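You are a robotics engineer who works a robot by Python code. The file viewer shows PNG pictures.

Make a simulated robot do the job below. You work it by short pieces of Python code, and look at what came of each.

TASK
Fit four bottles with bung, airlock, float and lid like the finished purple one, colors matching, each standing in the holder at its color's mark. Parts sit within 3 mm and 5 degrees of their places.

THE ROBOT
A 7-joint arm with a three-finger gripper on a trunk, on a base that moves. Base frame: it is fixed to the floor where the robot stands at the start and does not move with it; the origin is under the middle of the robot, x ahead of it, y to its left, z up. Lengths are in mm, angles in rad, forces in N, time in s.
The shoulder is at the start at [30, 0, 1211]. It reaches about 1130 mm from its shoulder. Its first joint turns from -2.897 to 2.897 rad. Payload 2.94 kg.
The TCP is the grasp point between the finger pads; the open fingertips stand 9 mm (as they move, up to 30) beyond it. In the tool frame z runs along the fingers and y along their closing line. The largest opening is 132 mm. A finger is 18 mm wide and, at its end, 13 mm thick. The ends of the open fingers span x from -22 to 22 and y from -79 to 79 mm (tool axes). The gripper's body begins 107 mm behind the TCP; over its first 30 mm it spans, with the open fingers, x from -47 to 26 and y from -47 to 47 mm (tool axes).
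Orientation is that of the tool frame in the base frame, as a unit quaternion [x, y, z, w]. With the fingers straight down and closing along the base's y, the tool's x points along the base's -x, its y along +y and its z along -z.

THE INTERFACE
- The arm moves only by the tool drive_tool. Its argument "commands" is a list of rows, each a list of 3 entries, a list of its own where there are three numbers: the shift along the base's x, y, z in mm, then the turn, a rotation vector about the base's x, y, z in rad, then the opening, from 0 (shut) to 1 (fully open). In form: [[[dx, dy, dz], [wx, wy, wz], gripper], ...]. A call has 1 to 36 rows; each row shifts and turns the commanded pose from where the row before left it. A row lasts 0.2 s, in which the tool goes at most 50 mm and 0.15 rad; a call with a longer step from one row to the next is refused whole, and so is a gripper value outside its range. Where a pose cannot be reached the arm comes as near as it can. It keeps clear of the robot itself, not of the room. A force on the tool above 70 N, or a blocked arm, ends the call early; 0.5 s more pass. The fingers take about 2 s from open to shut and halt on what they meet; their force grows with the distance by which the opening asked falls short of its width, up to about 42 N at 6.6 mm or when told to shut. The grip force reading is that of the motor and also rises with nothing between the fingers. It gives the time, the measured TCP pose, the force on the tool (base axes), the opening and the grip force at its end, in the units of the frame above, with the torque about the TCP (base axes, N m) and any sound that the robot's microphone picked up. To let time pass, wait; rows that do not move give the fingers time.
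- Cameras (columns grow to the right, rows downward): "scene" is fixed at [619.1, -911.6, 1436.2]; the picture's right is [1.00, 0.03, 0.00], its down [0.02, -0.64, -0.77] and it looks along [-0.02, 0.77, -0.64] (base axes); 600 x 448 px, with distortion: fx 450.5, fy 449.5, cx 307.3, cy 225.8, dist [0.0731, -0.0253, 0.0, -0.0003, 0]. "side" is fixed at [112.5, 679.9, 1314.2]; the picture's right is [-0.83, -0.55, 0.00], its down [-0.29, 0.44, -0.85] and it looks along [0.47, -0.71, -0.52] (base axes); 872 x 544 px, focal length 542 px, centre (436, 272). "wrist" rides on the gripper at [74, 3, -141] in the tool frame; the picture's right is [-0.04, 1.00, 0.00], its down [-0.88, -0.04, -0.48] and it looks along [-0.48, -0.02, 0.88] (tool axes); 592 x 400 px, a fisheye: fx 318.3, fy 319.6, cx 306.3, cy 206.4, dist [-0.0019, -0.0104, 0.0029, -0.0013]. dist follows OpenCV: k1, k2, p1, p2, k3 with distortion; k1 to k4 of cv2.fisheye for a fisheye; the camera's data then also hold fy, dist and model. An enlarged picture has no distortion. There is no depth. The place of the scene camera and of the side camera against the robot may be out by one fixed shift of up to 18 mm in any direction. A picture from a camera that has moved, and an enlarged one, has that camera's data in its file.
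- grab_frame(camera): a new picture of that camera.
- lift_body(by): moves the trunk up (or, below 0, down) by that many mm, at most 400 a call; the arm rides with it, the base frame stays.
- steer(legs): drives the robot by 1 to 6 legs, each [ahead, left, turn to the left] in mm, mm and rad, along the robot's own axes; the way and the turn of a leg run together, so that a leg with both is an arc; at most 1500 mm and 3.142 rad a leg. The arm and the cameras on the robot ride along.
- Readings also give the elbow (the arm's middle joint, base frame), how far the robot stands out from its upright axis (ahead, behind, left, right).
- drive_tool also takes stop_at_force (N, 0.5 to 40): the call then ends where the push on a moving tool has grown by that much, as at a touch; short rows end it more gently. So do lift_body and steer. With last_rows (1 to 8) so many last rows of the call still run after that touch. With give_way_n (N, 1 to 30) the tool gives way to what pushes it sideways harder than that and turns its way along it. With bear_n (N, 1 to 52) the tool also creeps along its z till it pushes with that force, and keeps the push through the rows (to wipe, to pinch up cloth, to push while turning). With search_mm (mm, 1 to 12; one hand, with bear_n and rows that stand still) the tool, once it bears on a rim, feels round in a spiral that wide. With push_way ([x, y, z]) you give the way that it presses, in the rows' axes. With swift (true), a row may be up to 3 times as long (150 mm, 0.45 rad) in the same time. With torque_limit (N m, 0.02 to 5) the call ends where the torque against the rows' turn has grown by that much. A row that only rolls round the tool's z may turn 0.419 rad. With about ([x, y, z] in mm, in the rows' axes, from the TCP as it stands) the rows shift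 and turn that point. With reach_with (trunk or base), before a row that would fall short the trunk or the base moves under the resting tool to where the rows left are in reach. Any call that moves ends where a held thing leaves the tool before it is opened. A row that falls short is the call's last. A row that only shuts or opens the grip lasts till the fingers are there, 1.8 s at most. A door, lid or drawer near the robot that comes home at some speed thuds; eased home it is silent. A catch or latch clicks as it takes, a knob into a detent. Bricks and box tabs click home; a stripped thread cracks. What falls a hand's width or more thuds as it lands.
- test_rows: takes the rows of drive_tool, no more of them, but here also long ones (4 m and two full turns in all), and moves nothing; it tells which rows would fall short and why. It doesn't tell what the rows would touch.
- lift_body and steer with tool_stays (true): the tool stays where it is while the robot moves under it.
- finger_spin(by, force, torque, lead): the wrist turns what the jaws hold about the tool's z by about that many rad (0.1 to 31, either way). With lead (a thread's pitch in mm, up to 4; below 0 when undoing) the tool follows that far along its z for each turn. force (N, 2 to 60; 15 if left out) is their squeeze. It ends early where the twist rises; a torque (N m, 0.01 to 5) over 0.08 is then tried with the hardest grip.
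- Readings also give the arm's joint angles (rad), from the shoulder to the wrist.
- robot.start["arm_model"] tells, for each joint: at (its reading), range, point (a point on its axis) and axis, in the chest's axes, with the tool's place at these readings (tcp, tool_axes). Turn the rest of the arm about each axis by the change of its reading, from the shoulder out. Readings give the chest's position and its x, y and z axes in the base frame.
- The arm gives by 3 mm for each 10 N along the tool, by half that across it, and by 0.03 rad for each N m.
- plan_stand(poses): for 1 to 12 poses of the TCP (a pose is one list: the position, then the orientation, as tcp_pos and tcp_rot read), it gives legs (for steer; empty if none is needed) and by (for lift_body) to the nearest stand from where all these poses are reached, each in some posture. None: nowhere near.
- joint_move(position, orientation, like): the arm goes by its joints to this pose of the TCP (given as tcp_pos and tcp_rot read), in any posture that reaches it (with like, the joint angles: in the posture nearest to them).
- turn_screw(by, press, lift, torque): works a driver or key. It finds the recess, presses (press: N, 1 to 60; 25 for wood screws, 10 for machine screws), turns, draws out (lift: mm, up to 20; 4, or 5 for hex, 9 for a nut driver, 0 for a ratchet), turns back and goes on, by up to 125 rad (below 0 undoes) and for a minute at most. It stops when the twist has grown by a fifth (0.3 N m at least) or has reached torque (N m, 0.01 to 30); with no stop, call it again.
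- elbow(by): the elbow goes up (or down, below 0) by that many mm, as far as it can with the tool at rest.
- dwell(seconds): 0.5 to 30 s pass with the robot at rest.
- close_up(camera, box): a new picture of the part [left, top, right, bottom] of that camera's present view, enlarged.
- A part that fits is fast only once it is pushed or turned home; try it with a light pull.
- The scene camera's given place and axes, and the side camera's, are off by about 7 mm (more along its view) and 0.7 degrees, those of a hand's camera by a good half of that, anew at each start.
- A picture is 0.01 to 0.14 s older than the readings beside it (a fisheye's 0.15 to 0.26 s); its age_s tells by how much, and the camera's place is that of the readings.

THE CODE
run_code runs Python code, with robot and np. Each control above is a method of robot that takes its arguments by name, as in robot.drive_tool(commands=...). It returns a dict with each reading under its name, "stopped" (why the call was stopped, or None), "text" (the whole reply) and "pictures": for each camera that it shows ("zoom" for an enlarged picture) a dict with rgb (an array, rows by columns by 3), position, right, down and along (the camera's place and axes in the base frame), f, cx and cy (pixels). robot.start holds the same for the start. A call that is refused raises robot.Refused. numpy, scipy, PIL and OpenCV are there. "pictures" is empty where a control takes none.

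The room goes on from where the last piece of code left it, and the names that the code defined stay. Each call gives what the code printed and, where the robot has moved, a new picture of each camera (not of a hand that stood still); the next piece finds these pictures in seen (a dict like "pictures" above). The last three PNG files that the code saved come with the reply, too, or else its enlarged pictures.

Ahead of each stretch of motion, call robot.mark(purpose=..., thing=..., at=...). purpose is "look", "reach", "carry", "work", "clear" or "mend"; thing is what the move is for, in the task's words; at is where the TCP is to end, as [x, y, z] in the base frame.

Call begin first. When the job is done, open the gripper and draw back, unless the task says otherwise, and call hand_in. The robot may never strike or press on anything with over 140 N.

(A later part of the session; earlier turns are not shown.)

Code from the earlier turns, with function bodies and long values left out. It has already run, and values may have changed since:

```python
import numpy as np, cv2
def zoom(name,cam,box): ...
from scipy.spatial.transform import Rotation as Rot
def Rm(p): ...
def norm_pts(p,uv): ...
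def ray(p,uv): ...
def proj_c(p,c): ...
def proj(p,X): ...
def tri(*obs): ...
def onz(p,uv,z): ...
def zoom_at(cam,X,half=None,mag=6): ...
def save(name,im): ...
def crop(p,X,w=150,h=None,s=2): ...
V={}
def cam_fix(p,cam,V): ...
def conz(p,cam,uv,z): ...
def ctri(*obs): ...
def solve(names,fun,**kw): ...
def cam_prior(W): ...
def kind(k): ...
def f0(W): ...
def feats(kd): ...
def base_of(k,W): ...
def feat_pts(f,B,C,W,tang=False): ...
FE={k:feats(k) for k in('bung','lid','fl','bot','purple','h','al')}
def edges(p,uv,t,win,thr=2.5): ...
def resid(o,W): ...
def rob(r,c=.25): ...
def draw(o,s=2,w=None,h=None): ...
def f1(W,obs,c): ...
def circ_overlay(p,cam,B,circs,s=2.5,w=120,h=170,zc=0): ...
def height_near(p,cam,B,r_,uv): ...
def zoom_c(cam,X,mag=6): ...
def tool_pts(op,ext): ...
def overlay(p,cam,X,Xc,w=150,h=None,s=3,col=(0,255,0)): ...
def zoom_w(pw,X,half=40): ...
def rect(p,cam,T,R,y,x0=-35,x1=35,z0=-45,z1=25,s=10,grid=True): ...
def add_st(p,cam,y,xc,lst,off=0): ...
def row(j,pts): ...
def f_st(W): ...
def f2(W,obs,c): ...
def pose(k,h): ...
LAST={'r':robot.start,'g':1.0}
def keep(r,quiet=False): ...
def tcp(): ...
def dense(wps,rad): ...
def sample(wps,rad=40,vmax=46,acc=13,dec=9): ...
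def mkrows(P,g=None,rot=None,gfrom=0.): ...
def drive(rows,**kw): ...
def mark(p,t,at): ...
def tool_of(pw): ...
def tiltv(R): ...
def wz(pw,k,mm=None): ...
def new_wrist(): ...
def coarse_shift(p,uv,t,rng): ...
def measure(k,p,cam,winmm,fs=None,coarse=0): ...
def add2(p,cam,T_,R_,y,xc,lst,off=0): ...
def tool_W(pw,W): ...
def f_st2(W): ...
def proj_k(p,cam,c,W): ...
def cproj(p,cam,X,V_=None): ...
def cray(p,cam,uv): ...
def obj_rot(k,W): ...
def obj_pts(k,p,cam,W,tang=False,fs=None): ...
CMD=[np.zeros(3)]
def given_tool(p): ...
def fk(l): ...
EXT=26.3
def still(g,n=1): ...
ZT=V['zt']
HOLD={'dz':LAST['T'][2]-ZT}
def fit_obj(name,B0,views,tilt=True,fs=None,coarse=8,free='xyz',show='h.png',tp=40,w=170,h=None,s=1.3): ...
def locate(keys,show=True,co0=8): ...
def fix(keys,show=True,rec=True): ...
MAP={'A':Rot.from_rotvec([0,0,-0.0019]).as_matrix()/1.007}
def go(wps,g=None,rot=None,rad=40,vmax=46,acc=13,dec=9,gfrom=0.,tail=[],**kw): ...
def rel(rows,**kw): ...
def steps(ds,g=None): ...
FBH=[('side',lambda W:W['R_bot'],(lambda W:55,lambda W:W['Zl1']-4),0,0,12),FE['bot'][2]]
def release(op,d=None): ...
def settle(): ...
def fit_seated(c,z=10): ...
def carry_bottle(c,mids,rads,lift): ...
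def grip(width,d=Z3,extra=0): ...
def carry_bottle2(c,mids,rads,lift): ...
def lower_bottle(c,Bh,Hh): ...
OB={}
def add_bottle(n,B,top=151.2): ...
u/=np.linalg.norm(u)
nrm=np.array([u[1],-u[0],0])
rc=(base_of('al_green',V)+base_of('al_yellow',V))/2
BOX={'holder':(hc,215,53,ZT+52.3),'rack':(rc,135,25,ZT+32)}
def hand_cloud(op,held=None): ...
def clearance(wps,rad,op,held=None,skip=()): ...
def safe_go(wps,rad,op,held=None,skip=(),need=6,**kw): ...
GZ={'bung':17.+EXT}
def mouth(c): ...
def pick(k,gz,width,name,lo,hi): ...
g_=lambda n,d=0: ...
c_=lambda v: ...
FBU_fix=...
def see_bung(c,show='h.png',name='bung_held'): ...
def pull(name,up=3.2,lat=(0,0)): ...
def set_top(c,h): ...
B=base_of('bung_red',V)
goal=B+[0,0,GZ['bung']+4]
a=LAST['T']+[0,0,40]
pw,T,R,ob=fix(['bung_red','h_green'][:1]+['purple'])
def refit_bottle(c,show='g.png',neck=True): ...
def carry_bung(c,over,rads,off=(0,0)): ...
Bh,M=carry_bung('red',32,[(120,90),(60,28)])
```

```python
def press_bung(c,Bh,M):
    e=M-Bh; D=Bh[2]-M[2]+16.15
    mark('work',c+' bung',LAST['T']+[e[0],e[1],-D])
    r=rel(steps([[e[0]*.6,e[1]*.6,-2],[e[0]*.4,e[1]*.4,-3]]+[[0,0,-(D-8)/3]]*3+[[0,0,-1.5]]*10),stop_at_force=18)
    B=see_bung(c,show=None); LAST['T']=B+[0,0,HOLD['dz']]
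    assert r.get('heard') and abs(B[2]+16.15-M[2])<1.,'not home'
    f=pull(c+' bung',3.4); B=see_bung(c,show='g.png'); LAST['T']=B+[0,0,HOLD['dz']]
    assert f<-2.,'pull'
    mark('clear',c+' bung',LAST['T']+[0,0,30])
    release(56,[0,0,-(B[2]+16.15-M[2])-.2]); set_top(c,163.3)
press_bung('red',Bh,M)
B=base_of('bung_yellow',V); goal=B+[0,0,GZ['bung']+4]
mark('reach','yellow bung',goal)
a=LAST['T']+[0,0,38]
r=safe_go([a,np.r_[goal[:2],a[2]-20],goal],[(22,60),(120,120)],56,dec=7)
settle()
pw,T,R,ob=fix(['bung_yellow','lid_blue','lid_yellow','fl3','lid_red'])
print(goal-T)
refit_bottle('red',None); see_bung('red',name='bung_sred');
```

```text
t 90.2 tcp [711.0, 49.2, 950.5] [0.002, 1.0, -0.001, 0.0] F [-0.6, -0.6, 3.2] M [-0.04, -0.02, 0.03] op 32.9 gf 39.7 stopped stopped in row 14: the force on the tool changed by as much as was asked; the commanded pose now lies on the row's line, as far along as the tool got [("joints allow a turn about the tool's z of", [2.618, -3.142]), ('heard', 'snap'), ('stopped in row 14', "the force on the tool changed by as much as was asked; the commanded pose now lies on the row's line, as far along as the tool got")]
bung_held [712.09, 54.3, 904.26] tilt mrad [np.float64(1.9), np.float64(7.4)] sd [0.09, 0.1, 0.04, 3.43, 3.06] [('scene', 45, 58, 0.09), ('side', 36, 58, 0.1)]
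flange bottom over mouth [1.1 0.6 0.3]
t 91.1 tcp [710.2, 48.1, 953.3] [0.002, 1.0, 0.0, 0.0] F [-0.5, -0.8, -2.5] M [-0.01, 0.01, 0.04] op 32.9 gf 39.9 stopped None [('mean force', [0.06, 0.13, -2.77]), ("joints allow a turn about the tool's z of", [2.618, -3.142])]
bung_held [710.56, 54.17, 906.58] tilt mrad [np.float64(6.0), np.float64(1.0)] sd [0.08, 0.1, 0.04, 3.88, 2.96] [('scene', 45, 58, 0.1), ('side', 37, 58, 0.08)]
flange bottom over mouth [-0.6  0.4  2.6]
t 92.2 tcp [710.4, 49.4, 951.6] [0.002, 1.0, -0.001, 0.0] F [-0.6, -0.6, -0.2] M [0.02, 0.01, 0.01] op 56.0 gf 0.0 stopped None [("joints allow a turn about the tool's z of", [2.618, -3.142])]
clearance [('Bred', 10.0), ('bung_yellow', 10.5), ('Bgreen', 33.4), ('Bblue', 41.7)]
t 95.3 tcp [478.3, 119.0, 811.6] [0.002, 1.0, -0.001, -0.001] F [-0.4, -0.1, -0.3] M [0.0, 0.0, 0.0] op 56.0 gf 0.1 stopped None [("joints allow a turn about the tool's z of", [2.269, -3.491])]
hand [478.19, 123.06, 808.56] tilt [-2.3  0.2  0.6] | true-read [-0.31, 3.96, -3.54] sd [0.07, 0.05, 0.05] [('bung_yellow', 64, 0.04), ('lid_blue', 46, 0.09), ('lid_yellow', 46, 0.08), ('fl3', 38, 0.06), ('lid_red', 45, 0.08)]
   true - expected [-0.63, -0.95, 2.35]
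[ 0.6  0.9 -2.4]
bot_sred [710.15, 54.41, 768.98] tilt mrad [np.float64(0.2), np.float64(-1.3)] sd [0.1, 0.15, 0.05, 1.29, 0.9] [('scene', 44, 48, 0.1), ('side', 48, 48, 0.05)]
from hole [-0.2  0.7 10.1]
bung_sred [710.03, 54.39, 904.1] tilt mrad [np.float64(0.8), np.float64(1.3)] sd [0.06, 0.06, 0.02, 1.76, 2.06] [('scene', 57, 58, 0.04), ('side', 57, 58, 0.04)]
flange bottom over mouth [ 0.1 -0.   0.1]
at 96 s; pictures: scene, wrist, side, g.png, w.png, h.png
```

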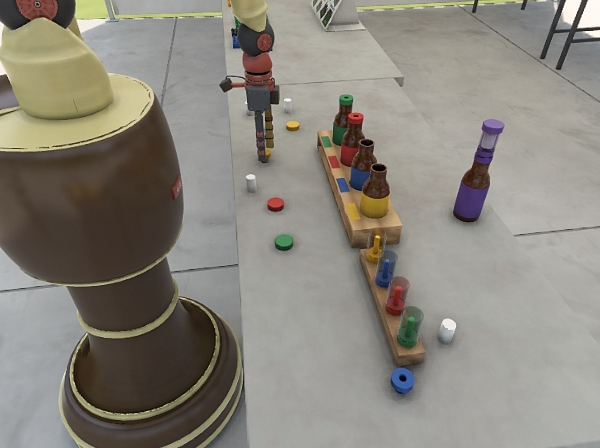

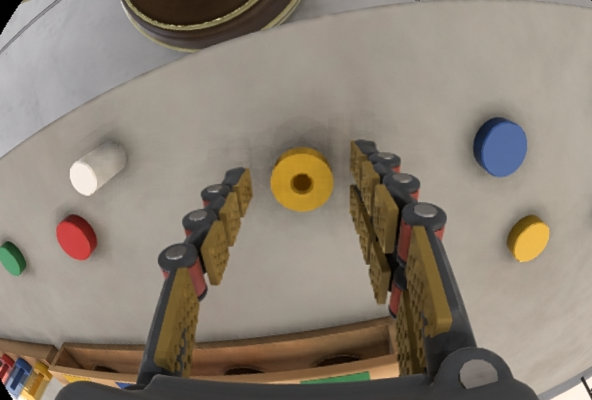

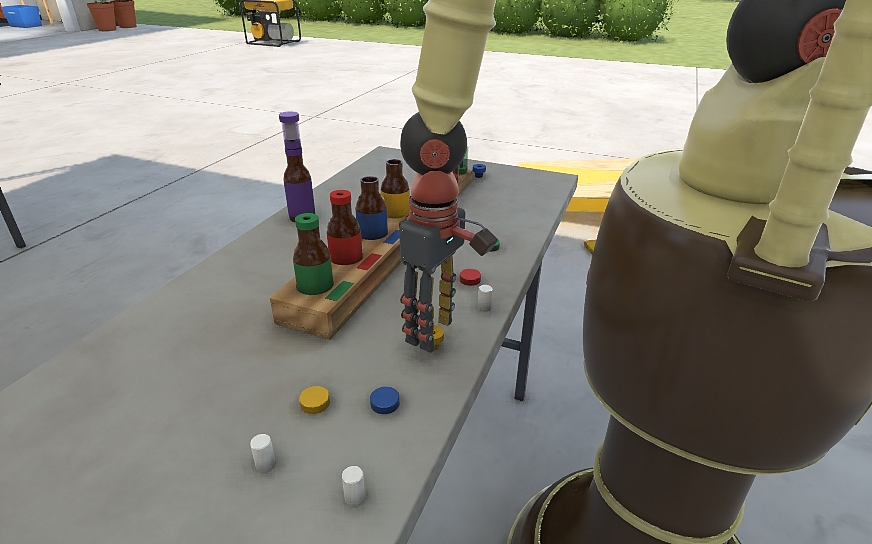

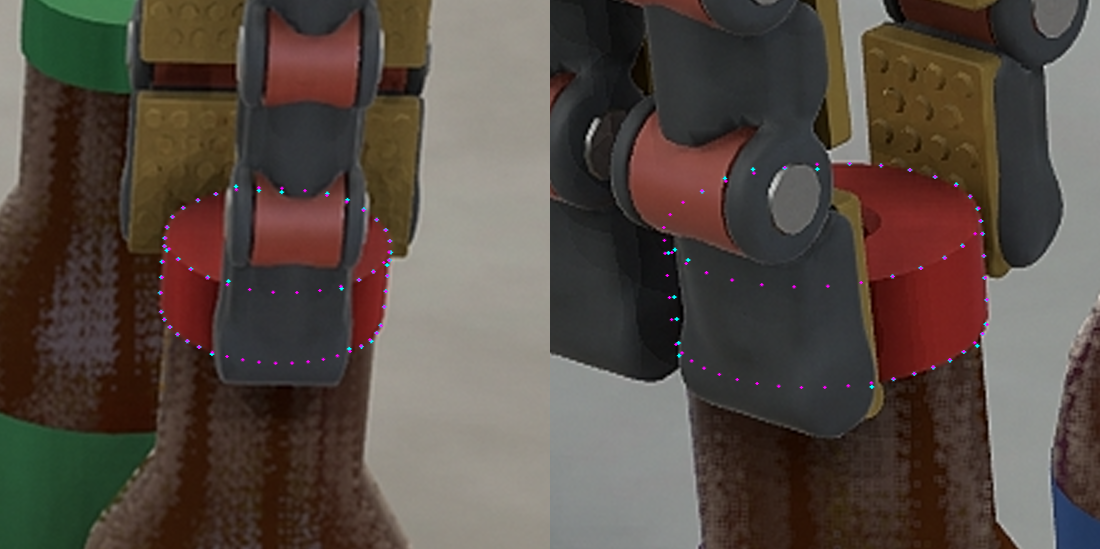

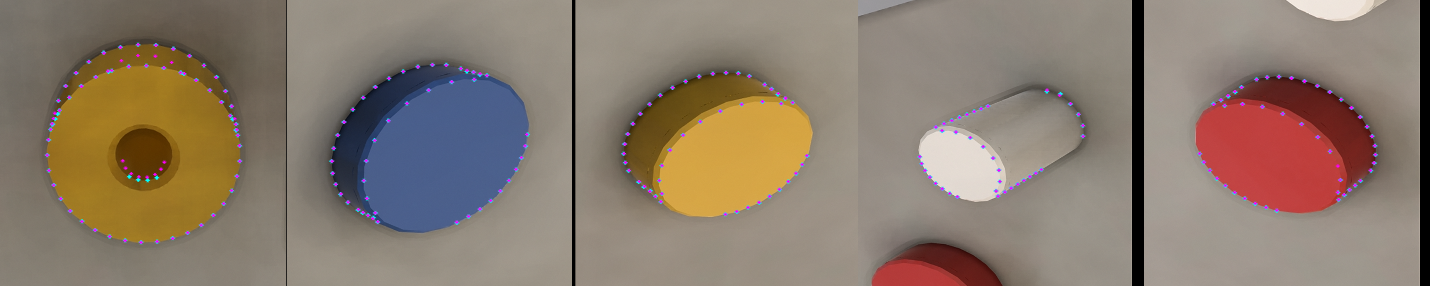

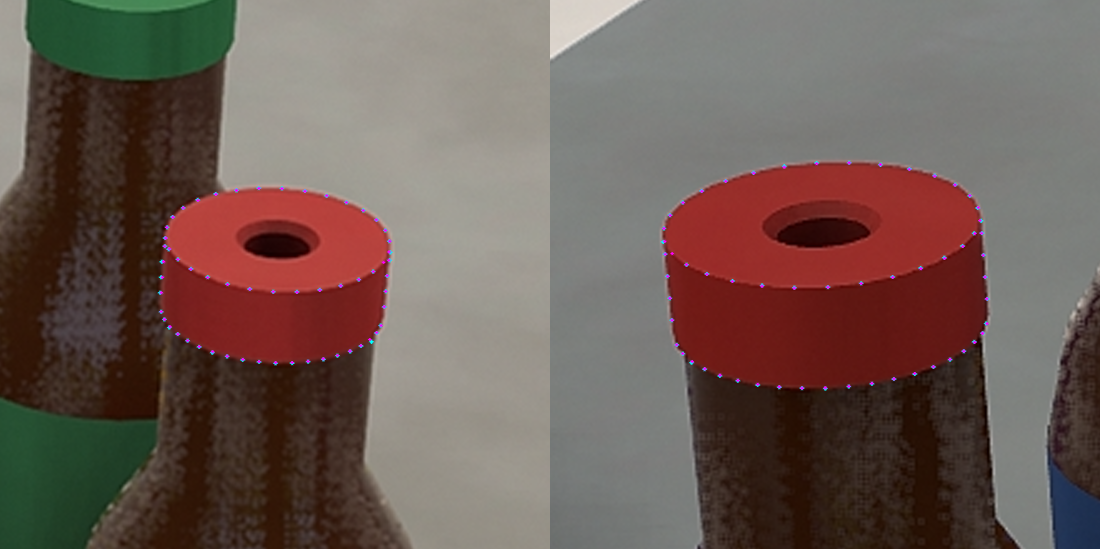

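```python
r=pick('bung_yellow',GZ['bung'],26,'yellow bung',32,36)
refit_bottle('yellow',None)
Bh,M=carry_bung('yellow',26,[(130,160),(70,23)])
```

```text
t 98.0 tcp [480.6, 119.3, 805.3] [0.001, 1.0, 0.002, -0.001] F [0.0, 0.0, -0.5] M [0.01, 0.01, 0.03] op 34.0 gf 40.4 stopped None [('mean force', [0.13, -0.2, 0.16]), ("joints allow a turn about the tool's z of", [2.269, -3.491])]
bot_syellow [748.26, -143.57, 768.93] tilt mrad [np.float64(9.7), np.float64(-1.8)] sd [0.09, 0.2, 0.04, 1.69, 0.85] [('scene', 48, 48, 0.08), ('side', 48, 48, 0.15)]
from hole [-0.7  0.6 10. ]
clearance [('Byellow', 7.8), ('Bblue', 43.1), ('Bred', 69.3), ('lid_blue', 83.8)]
t 102.1 tcp [746.6, -149.6, 970.4] [0.001, 1.0, -0.001, 0.0] F [0.3, -0.1, -0.9] M [0.01, -0.02, 0.02] op 33.6 gf 40.6 stopped None [('mean force', [-0.1, -0.04, -0.06]), ("joints allow a turn about the tool's z of", [2.967, -2.967])]
bung_held [747.56, -145.15, 926.22] tilt mrad [np.float64(7.2), np.float64(2.8)] sd [0.06, 0.07, 0.03, 2.88, 2.47] [('scene', 53, 72, 0.06), ('side', 49, 72, 0.09)]
offset [-0.4 -0.1  6.2]
at 102 s; pictures: scene, wrist, side, h.png
```

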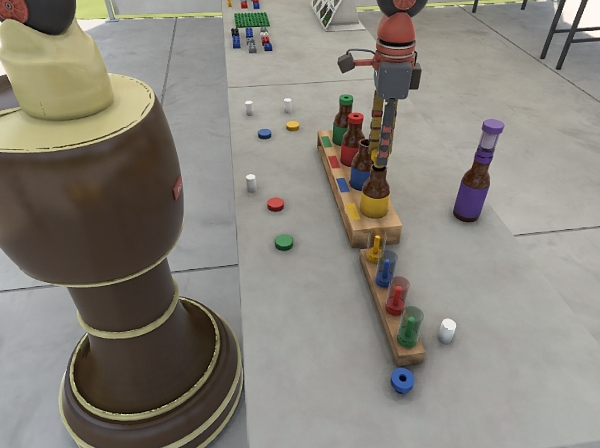

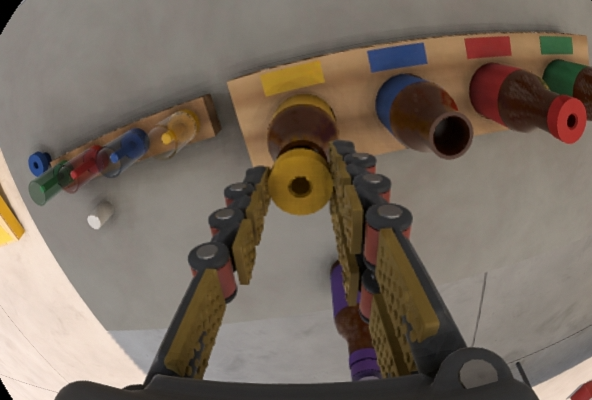

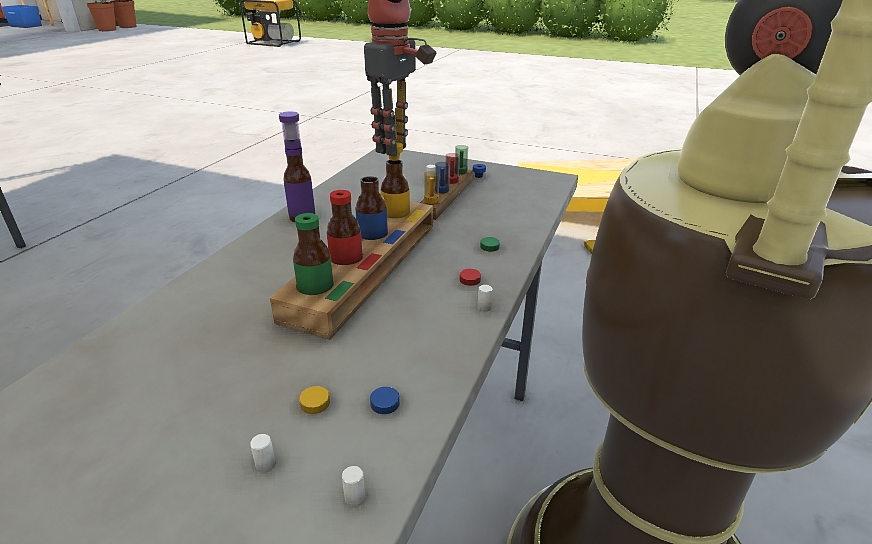

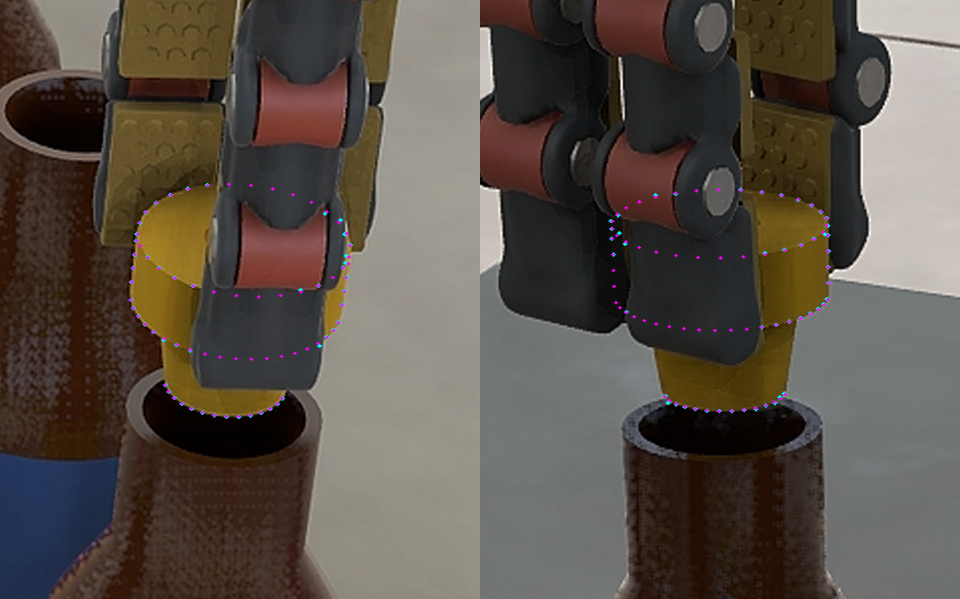

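```python
press_bung('yellow',Bh,M)
p=zoom_c('scene',np.array([785,-495,785.]))
u1=cproj(p,'scene',[785,-495,785.])[0]
save('a.png',overlay(p,'scene',np.array([rc+u*a+nrm*b+[0,0,32] for a in(-135,) for b in(-25,25)]),np.array([785,-495,785.]),200,180,2))
print(u1)
```

```text
t 105.3 tcp [747.8, -148.3, 949.5] [0.002, 1.0, -0.002, 0.002] F [0.0, -0.7, 1.5] M [-0.12, -0.13, -0.02] op 33.6 gf 39.6 stopped stopped in row 13: the force on the tool changed by as much as was asked; the commanded pose now lies on the row's line, as far along as the tool got [("joints allow a turn about the tool's z of", [2.967, -2.967]), ('heard', 'snap'), ('stopped in row 13', "the force on the tool changed by as much as was asked; the commanded pose now lies on the row's line, as far along as the tool got")]
bung_held [749.65, -144.98, 904.47] tilt mrad [np.float64(4.2), np.float64(10.2)] sd [0.11, 0.1, 0.05, 3.33, 4.05] [('scene', 43, 58, 0.11), ('side', 33, 58, 0.09)]
flange bottom over mouth [1.8 0.  0.6]
t 106.1 tcp [747.7, -147.5, 951.5] [0.002, 1.0, -0.001, 0.001] F [0.6, 1.2, -3.2] M [0.02, -0.06, 0.0] op 33.6 gf 39.4 stopped None [('mean force', [-0.19, 0.01, -2.6]), ("joints allow a turn about the tool's z of", [2.967, -2.967])]
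bung_held [747.58, -144.51, 905.84] tilt mrad [np.float64(0.7), np.float64(4.6)] sd [0.08, 0.09, 0.04, 3.24, 3.06] [('scene', 42, 58, 0.07), ('side', 36, 58, 0.08)]
flange bottom over mouth [-0.3  0.5  1.9]
t 107.2 tcp [746.9, -148.8, 951.0] [0.002, 1.0, -0.002, -0.001] F [0.2, -0.8, 0.0] M [0.0, -0.01, 0.03] op 56.6 gf 0.1 stopped None [("joints allow a turn about the tool's z of", [2.967, -2.967])]
[299.1 224.7]
at 107 s; pictures: scene, wrist, side, g.png, a.png
```

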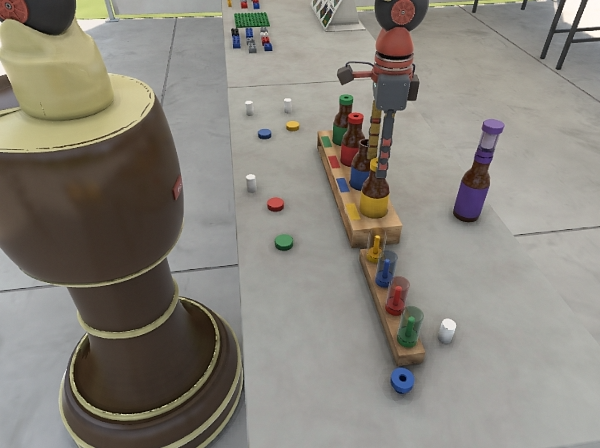

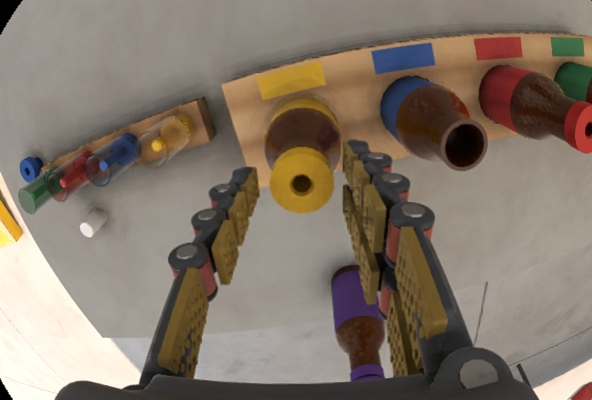

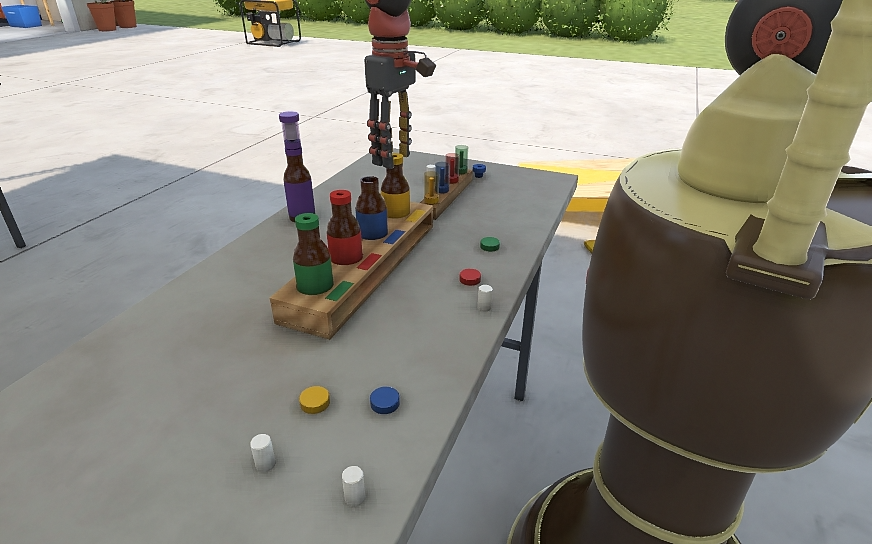

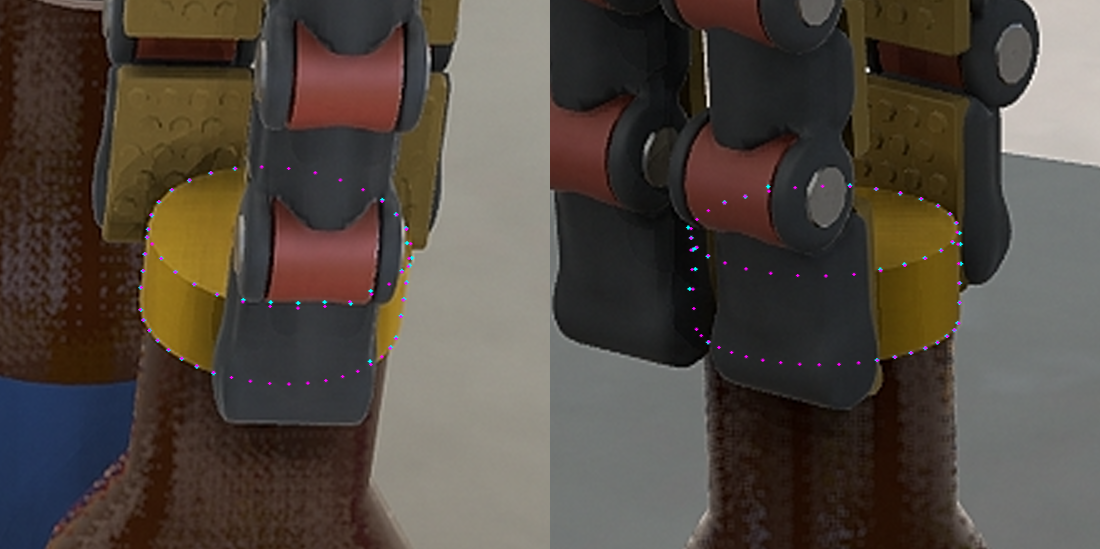

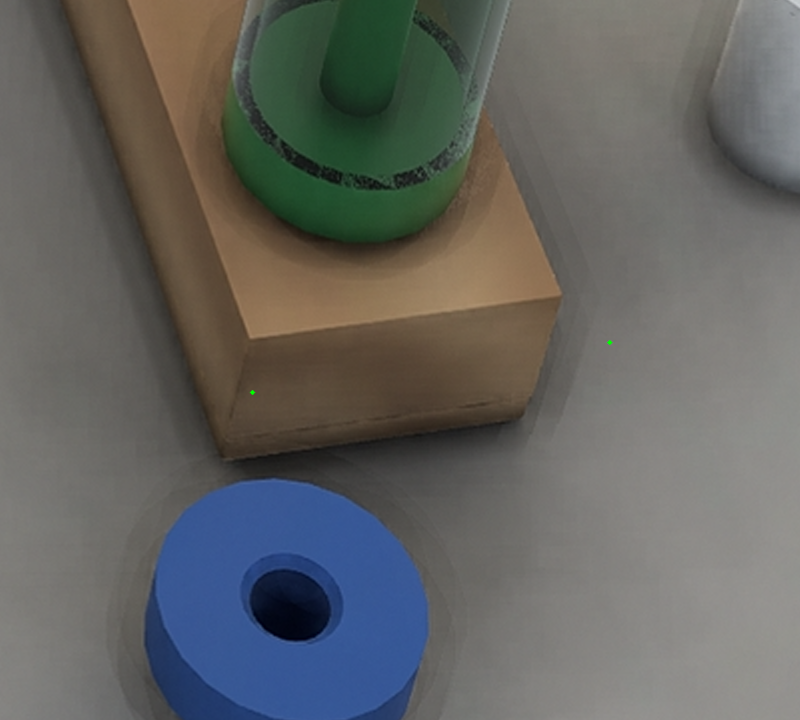

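```python
BOX['rack']=(rc,130,23,ZT+32)
LAST['yaw']=0.
YAW=float(np.arctan2(u[1],u[0])-np.pi); print(np.degrees(YAW))
def plan(wps,rad,yaw=None,span=(.08,.75),vmax=46,acc=13,dec=7):
    P=sample([LAST['T']]+list(wps),rad,vmax,acc,dec); n=len(P)-1
    y0=LAST['yaw']; y1=y0 if yaw is None else yaw
    s=np.clip((np.linspace(0,1,n+1)-span[0])/(span[1]-span[0]),0,1)
    ss=np.linspace(0,1,200); v=np.minimum(1,np.minimum(ss,1-ss)/.22); cs=np.cumsum(v); cs=(cs-cs[0])/(cs[-1]-cs[0])
    return P,y0+(y1-y0)*np.interp(s,ss,cs)
def clear2(P,Y,op,held=None,skip=()):
    n=len(P)-1; t=np.arange(0,n+.01,.1); Pp=np.c_[[np.interp(t,np.arange(n+1),P[:,i]) for i in range(3)]].T; Yp=np.interp(t,np.arange(n+1),Y)
    H=hand_cloud(op,held); X=np.vstack([p+H@Rot.from_rotvec([0,0,y]).as_matrix().T for p,y in zip(Pp,Yp)]); out={}
    for nm,cs in OB.items():
        if nm in skip: continue
        out[nm]=min(np.hypot(np.maximum(np.hypot(X[:,0]-x,X[:,1]-y)-r_,0),np.maximum(X[:,2]-z,0)).min() for x,y,r_,z in cs)
    for nm,(c,a,b,z) in BOX.items():
        if nm in skip: continue
        d=X-c; out[nm]=np.linalg.norm(np.maximum(np.c_[abs(d@u)-a,abs(d@nrm)-b,X[:,2]-z],0),axis=1).min()
    o=sorted(out.items(),key=lambda t:t[1])[:4]; print('rows',n,'clearance',[(k,round(float(v),1)) for k,v in o]); return o[0][1]
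def safe_go(wps,rad,op,held=None,skip=(),need=6,yaw=None,span=(.08,.75),vmax=46,dec=7,g=None,gfrom=0.,tail=[],tilt=None,dry=False,**kw):
    P,Y=plan(wps,rad,yaw,span,vmax=vmax,dec=dec)
    cl=clear2(P,Y,op,held,skip); assert np.abs(np.diff(Y)).max()<.148,np.abs(np.diff(Y)).max()
    Pc=(P-P[0])@MAP['A'].T; rows=mkrows(Pc,g,tilt,gfrom)
    for rw,dy in zip(rows,np.diff(Y)): rw[1][2]+=float(dy)
    if dry: print(robot.test_rows(commands=rows)['text']); return
    assert cl>=need,'path too close'
    r0=tcp(); r=drive(rows+tail,**kw); d=Pc[-1]
    if r['stopped']: d=tcp()-r0
    LAST['T']=LAST['T']+np.linalg.solve(MAP['A'],d); CMD[0]=CMD[0]+d; LAST['yaw']=Y[-1]
    return r
def tiltv(R):
    z=R[:,2]; return np.array([z[1],-z[0],np.arctan2(-R[1,0],-R[0,0])-LAST['yaw']])*1000
B=base_of('bung_blue',V); goal=B+[0,0,GZ['bung']+4]
mark('reach','blue bung',goal)
a=LAST['T']+[0,0,36]
r=safe_go([a,np.r_[goal[:2],a[2]-15],goal],[(20,60),(80,75)],56,yaw=YAW,span=(.08,.78))
settle()
pw,T,R,ob=fix(['bung_blue','al_green','fl4'])
print(goal-T)
refit_bottle('yellow',None); see_bung('yellow',name='bung_syellow');
```

```text
-78.95449023162175
rows 17 clearance [('Byellow', 8.6), ('bung_blue', 10.5), ('rack', 11.0), ('al_green', 24.0)]
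Traceback (most recent call last):
  File "code50", line 37, in <module>
    r=safe_go([a,np.r_[goal[:2],a[2]-15],goal],[(20,60),(80,75)],56,yaw=YAW,span=(.08,.78))
  File "code50", line 23, in safe_go
    cl=clear2(P,Y,op,held,skip); assert np.abs(np.diff(Y)).max()<.148,np.abs(np.diff(Y)).max()
                                        ^^^^^^^^^^^^^^^^^^^^^^^^^^^^^
AssertionError: 0.14846483647431985
at 107 s; pictures: none, as the robot has not moved
```

```python
r=safe_go([a,np.r_[goal[:2],a[2]-15],goal],[(20,60),(80,75)],56,yaw=YAW,span=(.06,.8),vmax=43)
settle()
pw,T,R,ob=fix(['bung_blue','al_green','fl4'])
print(goal-T)
refit_bottle('yellow',None); see_bung('yellow',name='bung_syellow');
```

```text
rows 18 clearance [('Byellow', 8.9), ('bung_blue', 10.5), ('rack', 11.0), ('al_green', 24.0)]
t 111.9 tcp [766.0, -534.9, 810.6] [0.637, 0.771, -0.001, 0.0] F [-0.2, 0.0, -0.6] M [0.0, 0.04, 0.03] op 56.6 gf 0.0 stopped None [("joints allow a turn about the tool's z of", [2.094, -3.665])]
hand [767.27, -534.18, 806.13] tilt [-3.9  1.2 -1.1] | true-read [1.37, 0.92, -4.37] sd [0.08, 0.09, 0.05] [('bung_blue', 66, 0.04), ('al_green', 53, 0.21), ('fl4', 38, 0.09)]
   true - expected [2.0, -1.42, -0.08]
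[-2.   1.4  0.1]
bot_syellow [747.24, -144.08, 768.9] tilt mrad [np.float64(2.5), np.float64(1.0)] sd [0.14, 0.2, 0.07, 1.93, 1.65] [('scene', 20, 48, 0.05), ('side', 47, 48, 0.08)]
from hole [-1.7  0.1 10. ]
numpy/_core/fromnumeric.py:3860: RuntimeWarning: Mean of empty slice.
  return _methods._mean(a, axis=axis, dtype=dtype,
numpy/_core/_methods.py:144: RuntimeWarning: invalid value encountered in scalar divide
  ret = ret.dtype.type(ret / rcount)
bung_syellow [748.13, -145.4, 903.61] tilt mrad [np.float64(0.7), np.float64(1.1)] sd [1.13, 1.47, 0.65, 2.59, 2.63] [('scene', 0, 58, nan), ('side', 58, 58, 0.03)]
flange bottom over mouth [ 0.8 -0.9 -0.3]
at 112 s; pictures: scene, wrist, side, w.png, h.png
```

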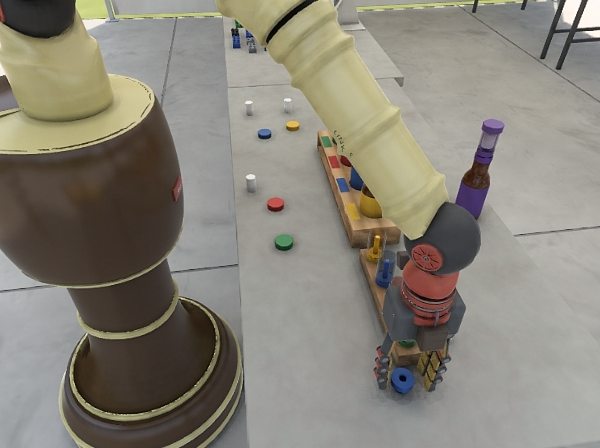

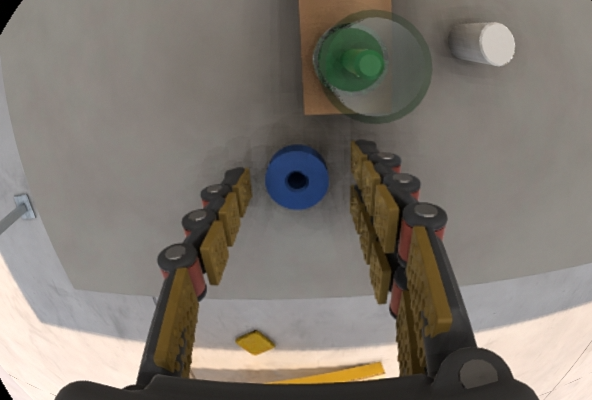

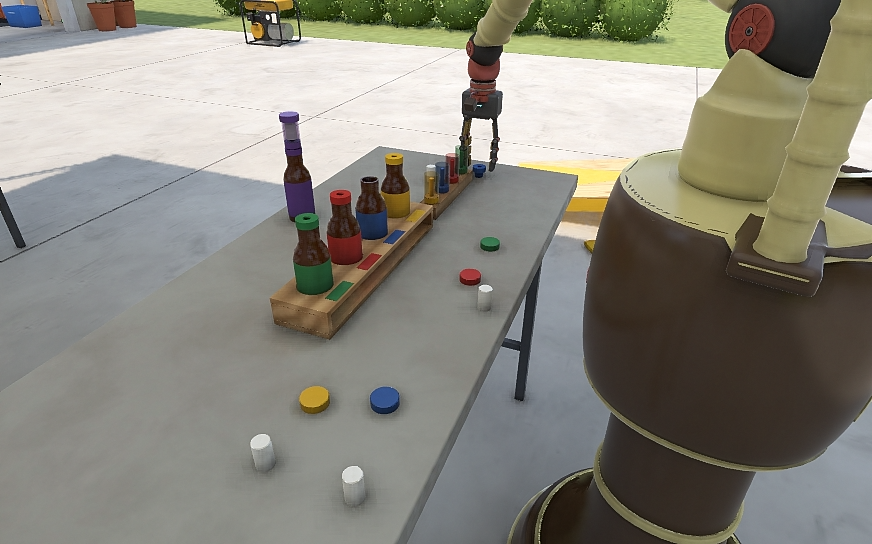

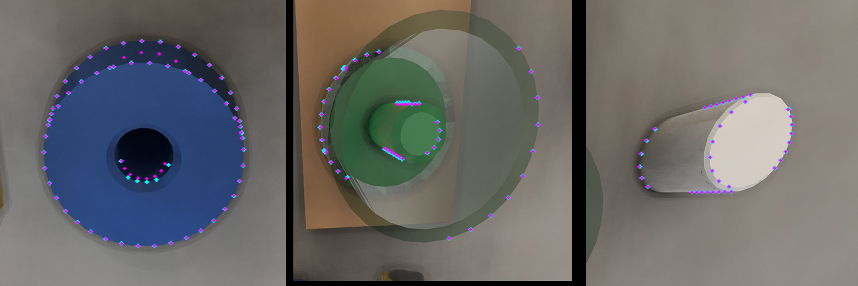

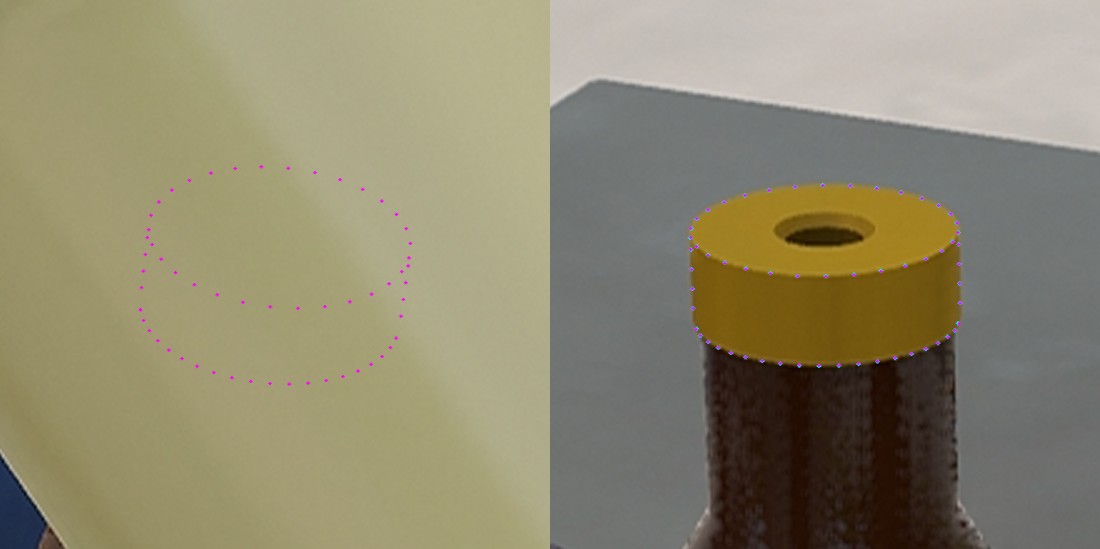

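```python
r=pick('bung_blue',GZ['bung'],26,'blue bung',32,36)
Bh,M=carry_bung('blue',33,[(105,110),(55,29)])
refit_bottle('yellow',None); see_bung('yellow',name='bung_syellow',show='g.png');
```

```text
t 114.7 tcp [763.3, -533.4, 805.6] [0.638, 0.77, -0.001, 0.0] F [0.5, -0.6, 1.1] M [0.0, 0.04, 0.01] op 33.2 gf 39.7 stopped None [('mean force', [-0.37, -0.01, 0.4]), ("joints allow a turn about the tool's z of", [2.094, -3.665])]
rows 20 clearance [('Bblue', 4.9), ('rack', 11.0), ('al_green', 24.2), ('Byellow', 25.8)]
t 120.1 tcp [729.1, -49.7, 972.3] [0.637, 0.771, -0.001, 0.0] F [0.1, 0.0, -1.0] M [0.0, 0.02, 0.02] op 33.2 gf 40.2 stopped None [('mean force', [0.19, -0.16, -0.37]), ("joints allow a turn about the tool's z of", [1.396, -4.363])]
bung_held [731.07, -45.56, 925.7] tilt mrad [np.float64(-0.8), np.float64(-0.2)] sd [0.06, 0.07, 0.02, 1.77, 2.15] [('scene', 69, 72, 0.07), ('side', 55, 72, 0.05)]
offset [0.9 0.2 5.6]
bot_syellow [747.22, -144.01, 768.95] tilt mrad [np.float64(2.7), np.float64(-0.2)] sd [0.08, 0.16, 0.04, 1.42, 0.83] [('scene', 48, 48, 0.07), ('side', 48, 48, 0.07)]
from hole [-1.7  0.1 10. ]
bung_syellow [747.23, -144.3, 904.12] tilt mrad [np.float64(0.8), np.float64(1.7)] sd [0.07, 0.07, 0.02, 1.77, 2.19] [('scene', 58, 58, 0.03), ('side', 55, 58, 0.04)]
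flange bottom over mouth [0.1 0.1 0.2]
at 120 s; pictures: scene, wrist, side, h.png, g.png
```

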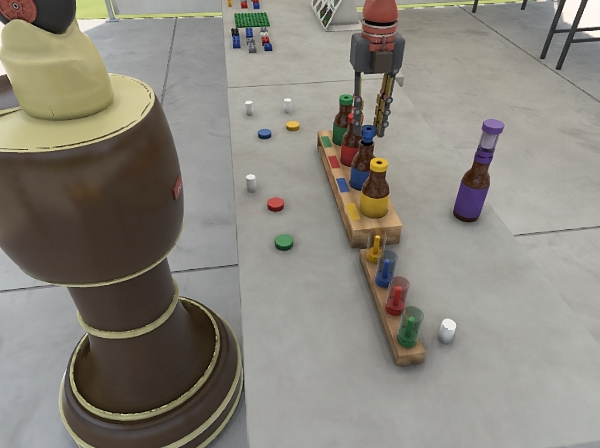

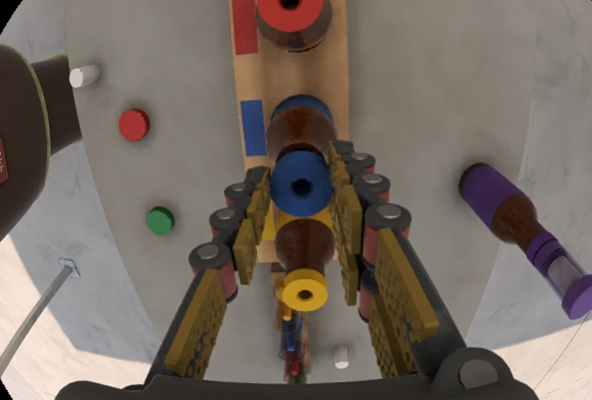

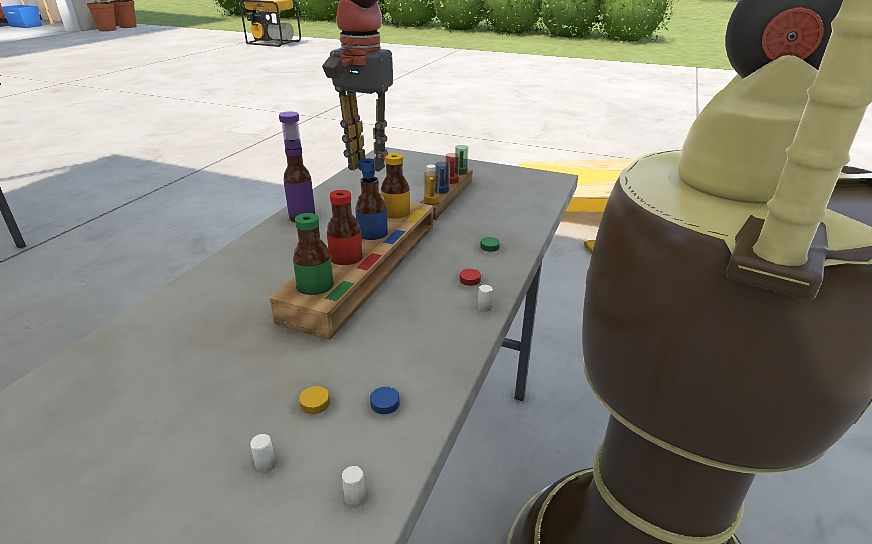

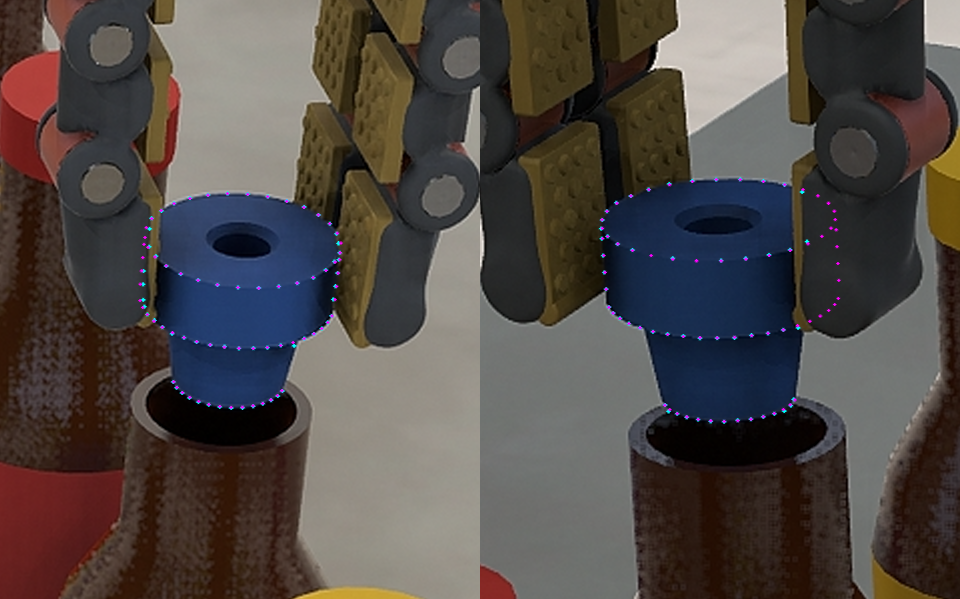

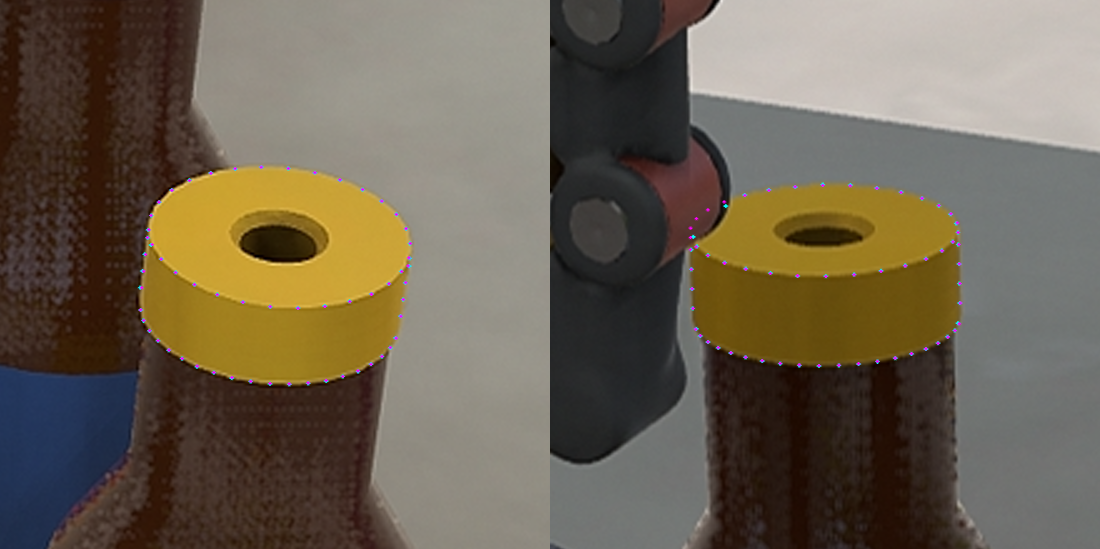

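```python
press_bung('blue',Bh,M)
GZ['al']=V['H_al']-23+EXT
B=base_of('al_green',V); goal=B+[0,0,GZ['al']+3]
mark('reach','green airlock',goal)
a=LAST['T']+[0,0,42]
r=safe_go([a,np.r_[goal[:2],a[2]-8],goal],[(24,45),(110,80)],56)
settle()
pw,T,R,ob=fix(['al_green','al_red','fl4','al_blue'])
print(goal-T)
```

```text
t 123.3 tcp [726.6, -48.9, 951.2] [0.637, 0.771, -0.001, 0.0] F [0.6, 0.7, 1.7] M [0.0, -0.02, 0.02] op 33.2 gf 39.9 stopped stopped in row 14: the force on the tool changed by as much as was asked; the commanded pose now lies on the row's line, as far along as the tool got [("joints allow a turn about the tool's z of", [1.396, -4.363]), ('heard', 'snap'), ('stopped in row 14', "the force on the tool changed by as much as was asked; the commanded pose now lies on the row's line, as far along as the tool got")]
bung_held [731.27, -45.53, 904.14] tilt mrad [np.float64(0.8), np.float64(-0.3)] sd [0.08, 0.08, 0.02, 1.94, 2.5] [('scene', 55, 58, 0.06), ('side', 43, 58, 0.07)]
flange bottom over mouth [1.1 0.2 0.2]
t 124.2 tcp [727.2, -49.2, 951.8] [0.637, 0.771, -0.001, 0.0] F [-0.3, 0.0, -3.0] M [0.0, 0.0, 0.0] op 33.2 gf 40.1 stopped None [('mean force', [-0.1, 0.01, -2.89]), ("joints allow a turn about the tool's z of", [1.396, -4.363])]
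bung_held [729.01, -45.74, 906.45] tilt mrad [np.float64(0.8), np.float64(-0.5)] sd [0.07, 0.08, 0.02, 2.0, 2.41] [('scene', 55, 58, 0.07), ('side', 42, 58, 0.06)]
flange bottom over mouth [-1.2  0.   2.5]
t 125.3 tcp [728.3, -49.3, 950.8] [0.637, 0.771, -0.002, 0.0] F [-0.4, 0.3, -0.1] M [-0.04, -0.01, 0.02] op 55.8 gf 0.1 stopped None [("joints allow a turn about the tool's z of", [1.396, -4.363])]
rows 17 clearance [('Bblue', 9.8), ('al_green', 11.3), ('Byellow', 28.0), ('al_red', 33.9)]
t 129.8 tcp [778.5, -463.6, 865.1] [0.637, 0.771, -0.001, 0.0] F [0.5, 0.3, 0.4] M [0.0, 0.0, -0.03] op 55.8 gf 0.0 stopped None [("joints allow a turn about the tool's z of", [2.094, -3.84])]
hand [780.84, -462.63, 863.09] tilt [ 6.4 10.8 -3.8] | true-read [2.44, 1.17, -1.91] sd [0.12, 0.15, 0.11] [('al_green', 52, 0.19), ('al_red', 47, 0.16), ('fl4', 37, 0.08)]
   true - expected [0.32, 1.17, 1.15]
[-0.3 -1.2 -1.1]
at 130 s; pictures: scene, wrist, side, g.png, w.png
```

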